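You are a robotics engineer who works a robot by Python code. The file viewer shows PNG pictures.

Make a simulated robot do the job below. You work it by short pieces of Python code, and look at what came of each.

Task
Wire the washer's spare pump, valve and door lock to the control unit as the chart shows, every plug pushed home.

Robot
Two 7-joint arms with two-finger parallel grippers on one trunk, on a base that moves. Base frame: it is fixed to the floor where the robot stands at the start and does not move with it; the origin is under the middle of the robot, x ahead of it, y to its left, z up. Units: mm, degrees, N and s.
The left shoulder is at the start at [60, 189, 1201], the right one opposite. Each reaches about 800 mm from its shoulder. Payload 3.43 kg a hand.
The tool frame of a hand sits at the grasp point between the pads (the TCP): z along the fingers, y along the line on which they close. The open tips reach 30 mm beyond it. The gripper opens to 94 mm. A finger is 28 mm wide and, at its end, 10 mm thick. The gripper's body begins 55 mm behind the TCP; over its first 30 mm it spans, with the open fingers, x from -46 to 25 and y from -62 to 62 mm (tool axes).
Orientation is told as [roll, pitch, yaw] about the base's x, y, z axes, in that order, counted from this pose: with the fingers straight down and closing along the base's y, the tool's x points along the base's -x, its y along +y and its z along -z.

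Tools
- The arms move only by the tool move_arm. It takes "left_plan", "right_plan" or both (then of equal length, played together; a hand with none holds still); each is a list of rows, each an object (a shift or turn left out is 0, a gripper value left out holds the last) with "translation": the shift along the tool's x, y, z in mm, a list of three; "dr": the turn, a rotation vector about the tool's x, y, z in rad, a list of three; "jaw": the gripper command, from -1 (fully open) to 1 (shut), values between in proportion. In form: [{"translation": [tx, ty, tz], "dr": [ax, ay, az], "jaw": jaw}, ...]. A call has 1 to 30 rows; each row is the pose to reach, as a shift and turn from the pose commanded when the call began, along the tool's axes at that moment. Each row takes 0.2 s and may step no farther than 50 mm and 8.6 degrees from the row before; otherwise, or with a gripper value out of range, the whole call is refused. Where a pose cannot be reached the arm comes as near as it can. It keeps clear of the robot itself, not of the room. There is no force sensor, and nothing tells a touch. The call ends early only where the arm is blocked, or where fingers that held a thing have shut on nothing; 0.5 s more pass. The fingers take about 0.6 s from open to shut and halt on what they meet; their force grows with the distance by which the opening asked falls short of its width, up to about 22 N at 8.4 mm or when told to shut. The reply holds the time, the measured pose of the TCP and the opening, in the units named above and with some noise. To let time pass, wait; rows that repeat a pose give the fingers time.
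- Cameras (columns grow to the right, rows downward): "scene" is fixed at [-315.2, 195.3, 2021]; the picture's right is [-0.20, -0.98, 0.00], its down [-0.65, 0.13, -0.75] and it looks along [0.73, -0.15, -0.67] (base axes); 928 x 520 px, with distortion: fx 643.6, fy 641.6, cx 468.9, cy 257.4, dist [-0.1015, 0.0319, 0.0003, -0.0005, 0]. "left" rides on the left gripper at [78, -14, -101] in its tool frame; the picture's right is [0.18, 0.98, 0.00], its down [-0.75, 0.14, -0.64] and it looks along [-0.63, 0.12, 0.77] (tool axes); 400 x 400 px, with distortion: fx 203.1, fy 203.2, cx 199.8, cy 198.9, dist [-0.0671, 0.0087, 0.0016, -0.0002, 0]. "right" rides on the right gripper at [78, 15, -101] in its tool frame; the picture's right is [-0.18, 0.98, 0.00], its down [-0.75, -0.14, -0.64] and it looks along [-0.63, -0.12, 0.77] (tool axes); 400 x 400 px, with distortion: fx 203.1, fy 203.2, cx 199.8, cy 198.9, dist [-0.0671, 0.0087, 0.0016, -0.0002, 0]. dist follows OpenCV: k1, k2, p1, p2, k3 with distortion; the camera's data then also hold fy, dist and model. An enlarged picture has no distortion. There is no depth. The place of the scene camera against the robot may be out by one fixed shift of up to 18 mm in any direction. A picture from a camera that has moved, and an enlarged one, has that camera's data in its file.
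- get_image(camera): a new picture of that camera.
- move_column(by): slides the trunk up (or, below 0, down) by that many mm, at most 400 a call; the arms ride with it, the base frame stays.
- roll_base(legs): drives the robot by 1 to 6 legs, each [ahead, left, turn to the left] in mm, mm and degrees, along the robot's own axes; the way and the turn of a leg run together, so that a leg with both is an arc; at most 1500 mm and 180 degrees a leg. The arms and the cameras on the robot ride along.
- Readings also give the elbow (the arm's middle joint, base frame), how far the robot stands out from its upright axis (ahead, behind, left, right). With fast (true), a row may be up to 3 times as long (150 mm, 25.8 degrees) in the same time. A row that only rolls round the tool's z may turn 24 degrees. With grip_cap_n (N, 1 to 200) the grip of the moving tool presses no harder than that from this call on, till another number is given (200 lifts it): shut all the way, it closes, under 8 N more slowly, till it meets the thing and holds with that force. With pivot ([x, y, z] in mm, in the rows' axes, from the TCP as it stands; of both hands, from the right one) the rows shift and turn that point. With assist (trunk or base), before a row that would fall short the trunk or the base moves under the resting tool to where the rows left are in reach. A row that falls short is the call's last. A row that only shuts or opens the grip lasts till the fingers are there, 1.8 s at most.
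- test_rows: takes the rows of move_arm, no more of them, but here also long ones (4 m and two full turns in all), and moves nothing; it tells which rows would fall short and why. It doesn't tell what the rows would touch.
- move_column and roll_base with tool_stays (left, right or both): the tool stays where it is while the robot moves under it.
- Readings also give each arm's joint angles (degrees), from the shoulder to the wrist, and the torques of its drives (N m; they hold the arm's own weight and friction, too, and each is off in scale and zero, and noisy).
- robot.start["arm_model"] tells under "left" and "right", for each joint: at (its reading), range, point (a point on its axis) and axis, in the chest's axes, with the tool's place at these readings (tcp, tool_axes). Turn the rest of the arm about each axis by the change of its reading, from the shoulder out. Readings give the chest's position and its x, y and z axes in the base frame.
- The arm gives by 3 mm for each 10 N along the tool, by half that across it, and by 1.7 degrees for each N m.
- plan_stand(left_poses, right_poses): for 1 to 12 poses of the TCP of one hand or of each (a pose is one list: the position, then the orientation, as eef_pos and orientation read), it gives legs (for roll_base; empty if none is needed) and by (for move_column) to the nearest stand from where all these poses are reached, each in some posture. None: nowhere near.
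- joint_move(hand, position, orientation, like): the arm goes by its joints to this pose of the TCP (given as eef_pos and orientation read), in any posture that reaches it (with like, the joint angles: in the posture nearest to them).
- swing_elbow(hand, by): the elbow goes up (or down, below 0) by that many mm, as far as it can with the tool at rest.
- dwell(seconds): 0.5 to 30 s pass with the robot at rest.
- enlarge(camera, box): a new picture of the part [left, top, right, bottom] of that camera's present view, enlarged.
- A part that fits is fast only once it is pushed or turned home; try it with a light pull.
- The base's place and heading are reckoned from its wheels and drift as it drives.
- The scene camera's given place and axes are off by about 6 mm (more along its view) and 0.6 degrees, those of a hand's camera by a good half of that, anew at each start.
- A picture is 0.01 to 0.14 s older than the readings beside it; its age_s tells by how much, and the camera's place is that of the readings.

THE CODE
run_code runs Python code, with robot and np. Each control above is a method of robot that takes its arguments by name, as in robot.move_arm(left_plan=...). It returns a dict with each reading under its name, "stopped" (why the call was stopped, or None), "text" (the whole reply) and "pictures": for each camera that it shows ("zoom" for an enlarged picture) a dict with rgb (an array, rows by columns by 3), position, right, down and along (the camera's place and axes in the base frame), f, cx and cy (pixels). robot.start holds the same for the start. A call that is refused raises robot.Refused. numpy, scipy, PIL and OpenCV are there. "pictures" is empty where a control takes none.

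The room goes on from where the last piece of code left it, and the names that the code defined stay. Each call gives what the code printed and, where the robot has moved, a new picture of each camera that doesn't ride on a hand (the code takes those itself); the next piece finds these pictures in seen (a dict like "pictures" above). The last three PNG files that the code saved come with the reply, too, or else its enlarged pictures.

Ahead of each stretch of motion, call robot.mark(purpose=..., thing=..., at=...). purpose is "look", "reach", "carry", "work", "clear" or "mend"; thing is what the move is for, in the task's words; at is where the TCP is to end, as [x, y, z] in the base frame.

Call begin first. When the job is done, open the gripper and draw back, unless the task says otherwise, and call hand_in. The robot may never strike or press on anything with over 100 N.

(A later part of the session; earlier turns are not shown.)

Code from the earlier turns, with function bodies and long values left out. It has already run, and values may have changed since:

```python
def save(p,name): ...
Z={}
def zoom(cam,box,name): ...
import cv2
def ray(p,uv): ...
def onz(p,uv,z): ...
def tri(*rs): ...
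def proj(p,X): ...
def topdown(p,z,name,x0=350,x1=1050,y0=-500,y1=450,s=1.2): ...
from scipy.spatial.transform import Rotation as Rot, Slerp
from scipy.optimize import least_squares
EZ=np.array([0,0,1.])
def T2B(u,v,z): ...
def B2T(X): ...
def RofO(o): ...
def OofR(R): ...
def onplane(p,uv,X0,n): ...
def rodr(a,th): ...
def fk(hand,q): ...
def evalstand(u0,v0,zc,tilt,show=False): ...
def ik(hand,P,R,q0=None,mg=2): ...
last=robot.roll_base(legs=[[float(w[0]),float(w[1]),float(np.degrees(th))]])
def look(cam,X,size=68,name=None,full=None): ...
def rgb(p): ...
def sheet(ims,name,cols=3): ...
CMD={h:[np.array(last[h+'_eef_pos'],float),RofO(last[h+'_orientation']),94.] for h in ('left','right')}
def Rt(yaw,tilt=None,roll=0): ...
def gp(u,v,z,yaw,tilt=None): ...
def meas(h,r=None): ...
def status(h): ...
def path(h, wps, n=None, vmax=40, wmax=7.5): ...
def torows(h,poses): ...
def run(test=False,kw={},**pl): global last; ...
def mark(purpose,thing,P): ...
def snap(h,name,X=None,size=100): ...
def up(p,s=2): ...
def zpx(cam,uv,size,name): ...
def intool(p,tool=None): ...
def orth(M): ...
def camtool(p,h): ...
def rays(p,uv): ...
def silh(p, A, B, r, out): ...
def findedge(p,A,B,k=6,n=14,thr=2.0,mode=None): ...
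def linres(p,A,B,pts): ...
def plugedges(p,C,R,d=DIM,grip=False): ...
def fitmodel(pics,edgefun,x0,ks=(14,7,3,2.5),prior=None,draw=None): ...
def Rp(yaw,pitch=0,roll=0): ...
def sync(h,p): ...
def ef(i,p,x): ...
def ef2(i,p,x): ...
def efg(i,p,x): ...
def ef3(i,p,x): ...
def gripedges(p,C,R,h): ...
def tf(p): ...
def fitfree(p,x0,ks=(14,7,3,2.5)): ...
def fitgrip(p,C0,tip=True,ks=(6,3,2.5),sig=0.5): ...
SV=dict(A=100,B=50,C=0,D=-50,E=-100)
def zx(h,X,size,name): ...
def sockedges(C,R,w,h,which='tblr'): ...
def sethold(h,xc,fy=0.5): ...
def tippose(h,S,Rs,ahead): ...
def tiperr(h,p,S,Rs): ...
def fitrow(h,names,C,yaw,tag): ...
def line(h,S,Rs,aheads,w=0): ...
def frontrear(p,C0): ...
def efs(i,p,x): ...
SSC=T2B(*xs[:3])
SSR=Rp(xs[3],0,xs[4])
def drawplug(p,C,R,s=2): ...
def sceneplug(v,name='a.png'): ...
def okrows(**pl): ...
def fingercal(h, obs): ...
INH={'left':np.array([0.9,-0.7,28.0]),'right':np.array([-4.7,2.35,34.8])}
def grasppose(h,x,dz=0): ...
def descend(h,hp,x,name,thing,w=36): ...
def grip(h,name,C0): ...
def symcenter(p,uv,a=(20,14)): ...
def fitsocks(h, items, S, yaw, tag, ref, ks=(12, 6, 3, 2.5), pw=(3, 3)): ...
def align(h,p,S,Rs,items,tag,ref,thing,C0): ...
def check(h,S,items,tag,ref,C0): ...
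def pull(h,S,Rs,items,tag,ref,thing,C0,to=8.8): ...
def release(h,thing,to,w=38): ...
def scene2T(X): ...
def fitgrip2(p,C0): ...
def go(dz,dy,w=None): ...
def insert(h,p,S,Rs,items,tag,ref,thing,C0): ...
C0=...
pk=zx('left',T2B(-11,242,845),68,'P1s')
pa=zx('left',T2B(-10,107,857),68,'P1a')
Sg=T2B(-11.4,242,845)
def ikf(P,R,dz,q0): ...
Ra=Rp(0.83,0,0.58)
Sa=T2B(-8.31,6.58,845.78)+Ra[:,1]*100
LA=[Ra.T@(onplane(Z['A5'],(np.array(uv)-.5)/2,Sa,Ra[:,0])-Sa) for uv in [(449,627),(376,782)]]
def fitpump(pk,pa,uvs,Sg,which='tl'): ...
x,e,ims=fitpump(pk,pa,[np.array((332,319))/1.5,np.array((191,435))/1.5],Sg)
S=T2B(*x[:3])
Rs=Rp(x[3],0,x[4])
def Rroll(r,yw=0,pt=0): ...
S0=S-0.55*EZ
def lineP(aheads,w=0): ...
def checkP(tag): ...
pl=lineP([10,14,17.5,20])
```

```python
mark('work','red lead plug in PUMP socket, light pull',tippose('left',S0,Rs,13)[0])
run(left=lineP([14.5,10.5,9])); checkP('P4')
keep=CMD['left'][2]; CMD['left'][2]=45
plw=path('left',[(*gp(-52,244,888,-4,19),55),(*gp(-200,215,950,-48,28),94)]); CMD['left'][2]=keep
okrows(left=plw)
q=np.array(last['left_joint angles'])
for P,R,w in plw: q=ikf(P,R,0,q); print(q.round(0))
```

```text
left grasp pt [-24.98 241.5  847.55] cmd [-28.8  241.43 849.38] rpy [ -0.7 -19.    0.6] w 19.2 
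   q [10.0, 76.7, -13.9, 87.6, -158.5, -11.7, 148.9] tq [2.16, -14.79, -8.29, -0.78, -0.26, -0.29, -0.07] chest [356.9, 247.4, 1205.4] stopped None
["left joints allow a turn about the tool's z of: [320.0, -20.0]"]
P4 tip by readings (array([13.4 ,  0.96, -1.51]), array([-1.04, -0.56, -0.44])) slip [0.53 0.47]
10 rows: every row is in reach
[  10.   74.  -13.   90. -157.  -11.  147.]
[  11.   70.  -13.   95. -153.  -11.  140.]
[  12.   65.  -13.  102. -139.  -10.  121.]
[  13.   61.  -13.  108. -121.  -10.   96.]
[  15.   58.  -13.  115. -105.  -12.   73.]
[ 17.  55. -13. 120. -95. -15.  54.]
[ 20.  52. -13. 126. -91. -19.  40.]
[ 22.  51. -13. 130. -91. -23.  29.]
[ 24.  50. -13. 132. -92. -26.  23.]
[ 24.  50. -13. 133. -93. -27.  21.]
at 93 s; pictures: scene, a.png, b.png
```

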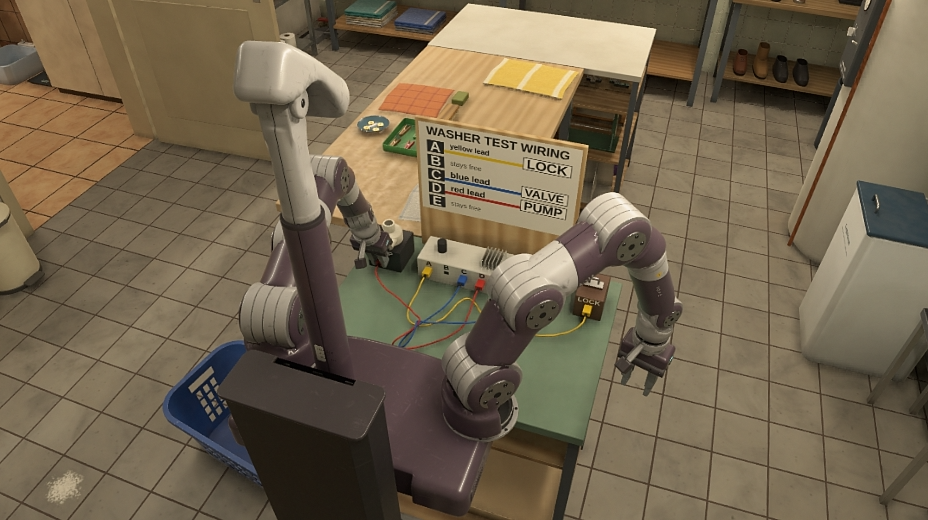

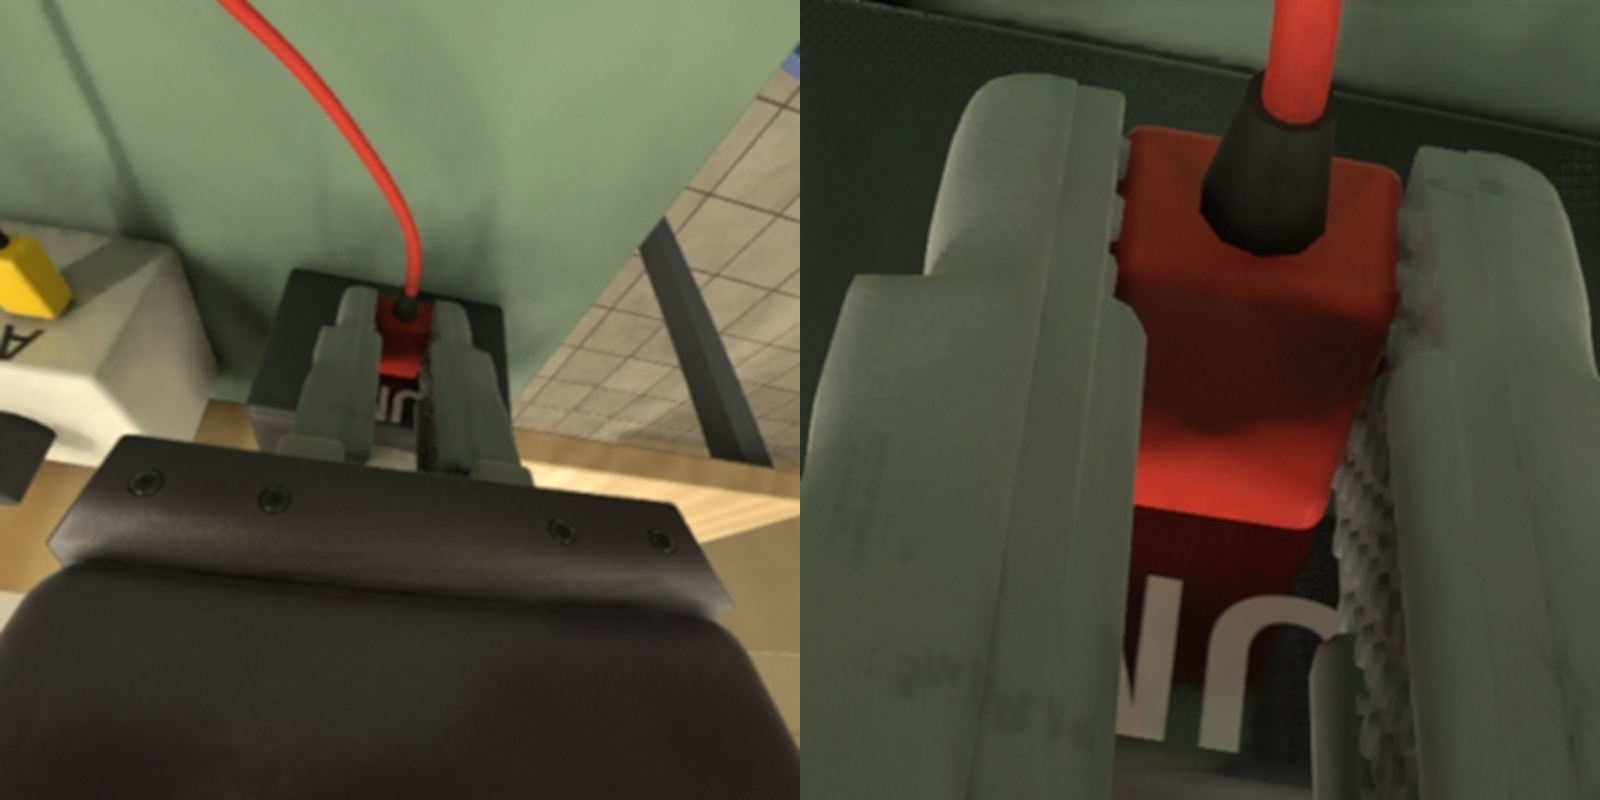

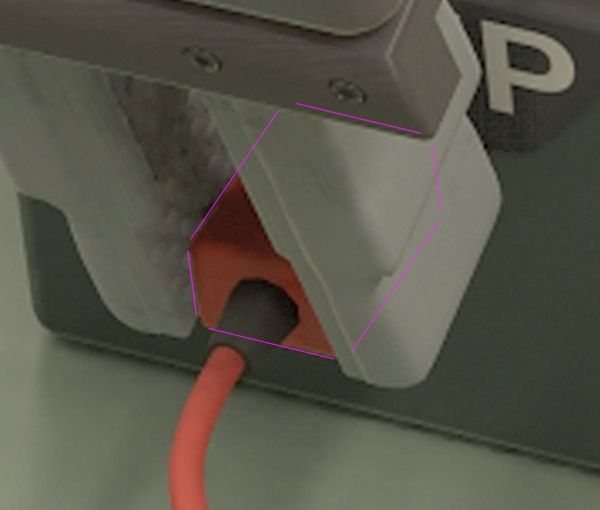

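```python
end=gp(-200,215,950,-48,28)
release('left','red lead plug in PUMP socket',end[0],42)
pL=path('left',[(*gp(-54,244,888,-4,19),52),(*end,94)],n=12)
pR=[(CMD['right'][0],CMD['right'][1],94)]
if okrows(left=pL,right=pR):
    run(left=pL,right=pR)
    ims=[]
    for n in ('PUMP','A','C','D','VALVE','LOCK'):
        v=SV[n]; ps=look('scene',SSC+SSR@np.array([-20,v,0]),40)
        im=drawplug(ps,SSC+SSR@np.array([-14,v,0]),SSR,3); im=(255*(im/255.)**0.6).astype(np.uint8)
        ims.append(cv2.resize(im[250:1200,900:1900],(500,475),interpolation=cv2.INTER_AREA))
    sheet(ims,'a.png',3)
    f,p=snap('left','End',T2B(-20,-212,845),60)
    sheet([up(f)[::-1,::-1],up(p)[::-1,::-1]],'b.png',2)
    zoom('scene',[335,110,635,380],'ov6')
```

```text
left grasp pt [-28.93 243.46 849.08] cmd [-28.8  241.43 849.38] rpy [ -0.8 -18.4   0.7] w 42.0 
   q [10.0, 76.7, -13.9, 87.5, -159.5, -12.3, 149.9] tq [0.72, -16.05, -9.8, -2.6, -0.31, 0.62, -0.04] chest [354.7, 248.4, 1206.5] stopped None
["left joints allow a turn about the tool's z of: [320.0, -20.0]"]
12 rows: every row is in reach
left grasp pt [-200.76  218.25  949.37] cmd [-200.  215.  950.] rpy [ -0.3 -27.9 -47.8] w 93.9 
   q [24.6, 43.8, -0.3, 125.5, -95.4, -26.9, 24.5] tq [0.62, -11.16, -6.91, -1.2, -0.3, -0.22, 0.0] chest [354.4, 248.3, 1205.7] stopped None
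right grasp pt [-301.65 -478.45  959.8 ] cmd [-300. -480.  960.] rpy [ -0.2   0.1 -14.9] w 94.2 
   q [45.6, 26.6, 25.2, 103.4, -0.4, 24.8, -29.2] tq [-0.21, -11.8, -8.51, -2.65, 0.04, -0.18, 0.0] chest [354.4, 248.3, 1205.7] stopped None
["left joints allow a turn about the tool's z of: [240.0, -140.0]", "right joints allow a turn about the tool's z of: [200.0, -140.0]"]
ov6 (518, 928, 3) 1217.8 432.6 283.3
at 98 s; pictures: scene, a.png, b.png, ov6.png
```

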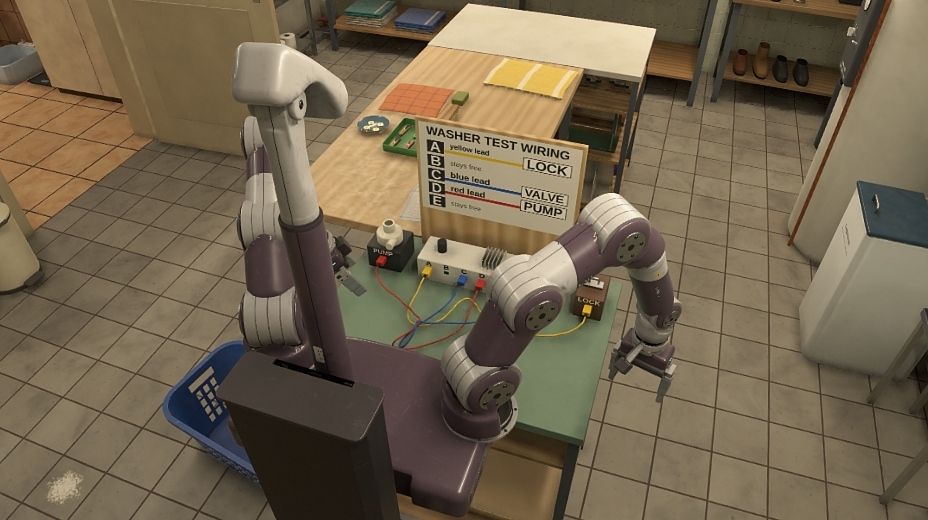

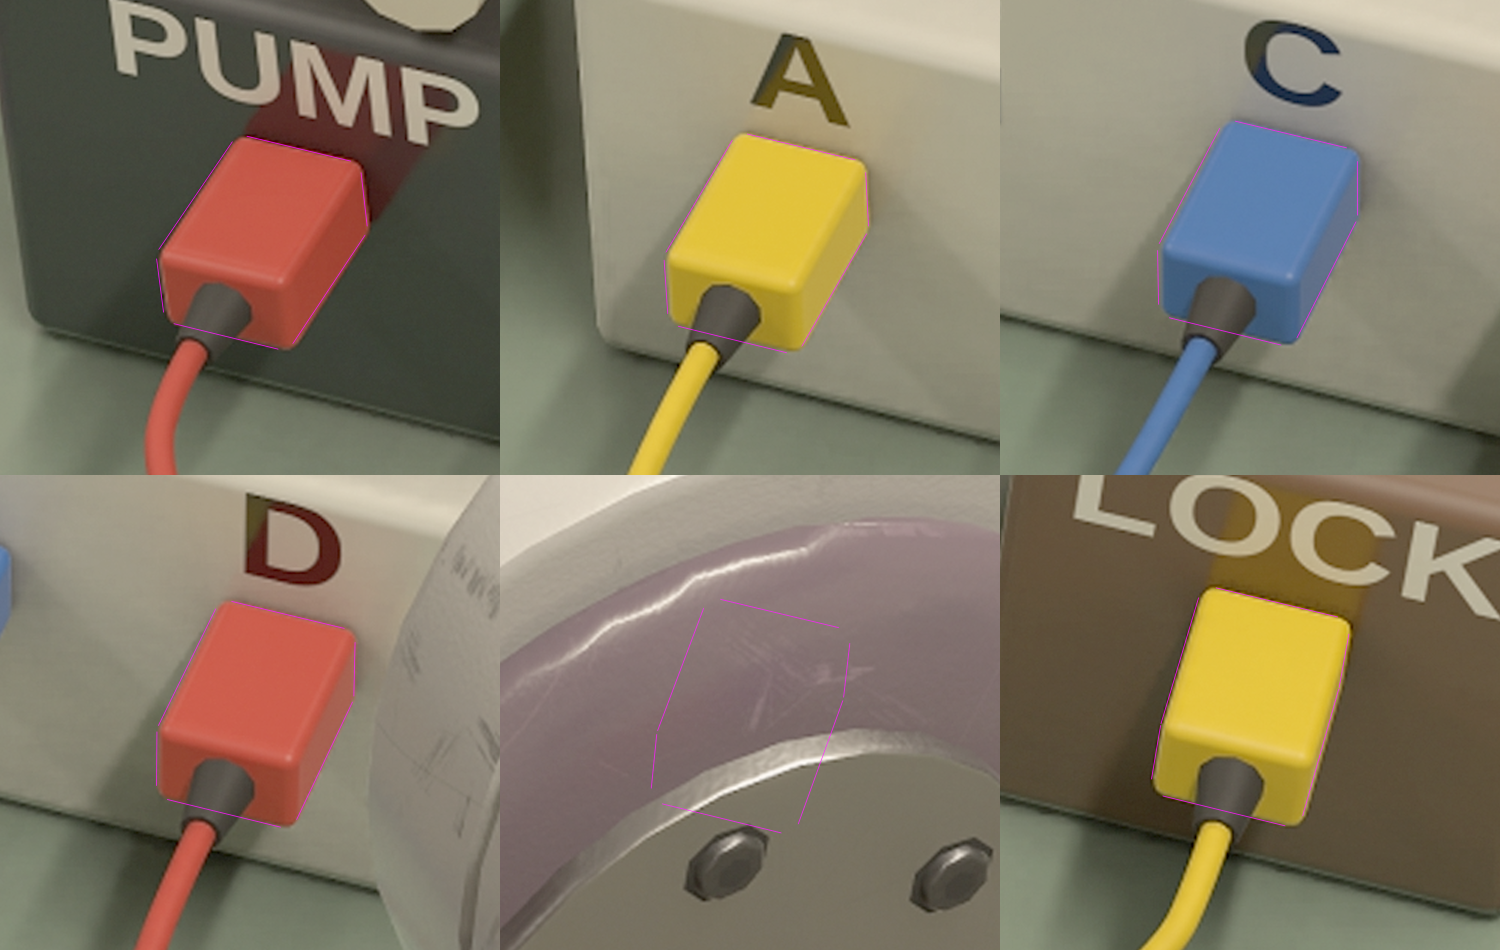

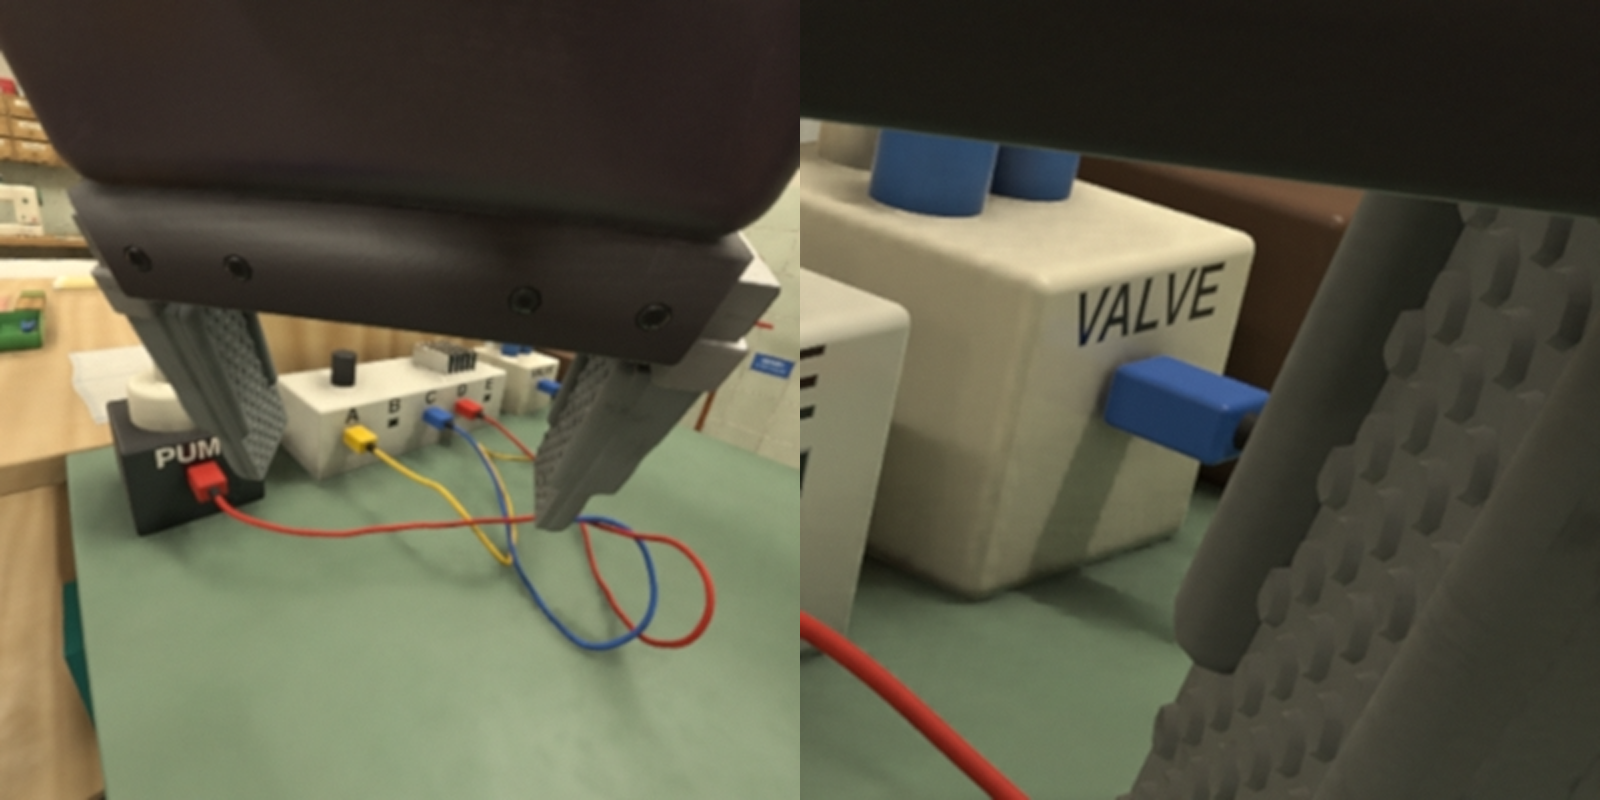

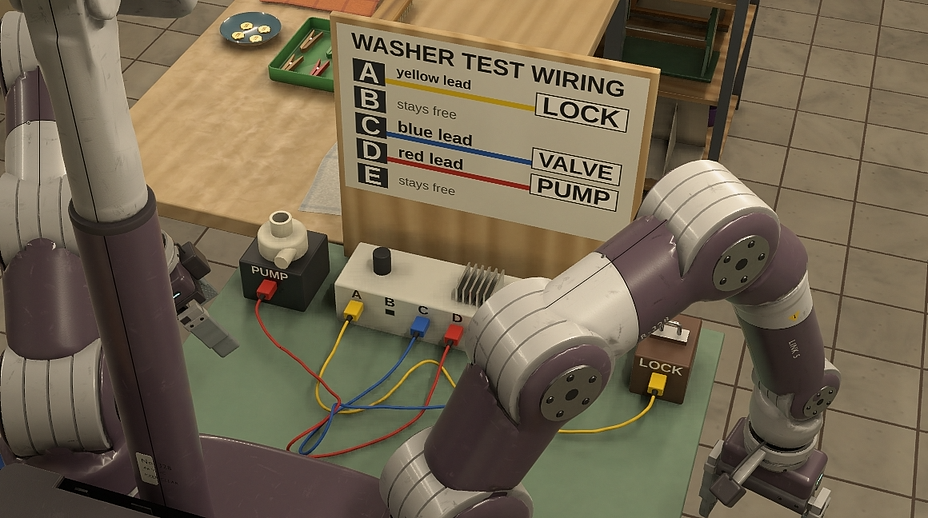

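Request:
hand_in()

```text
Handed in.
```

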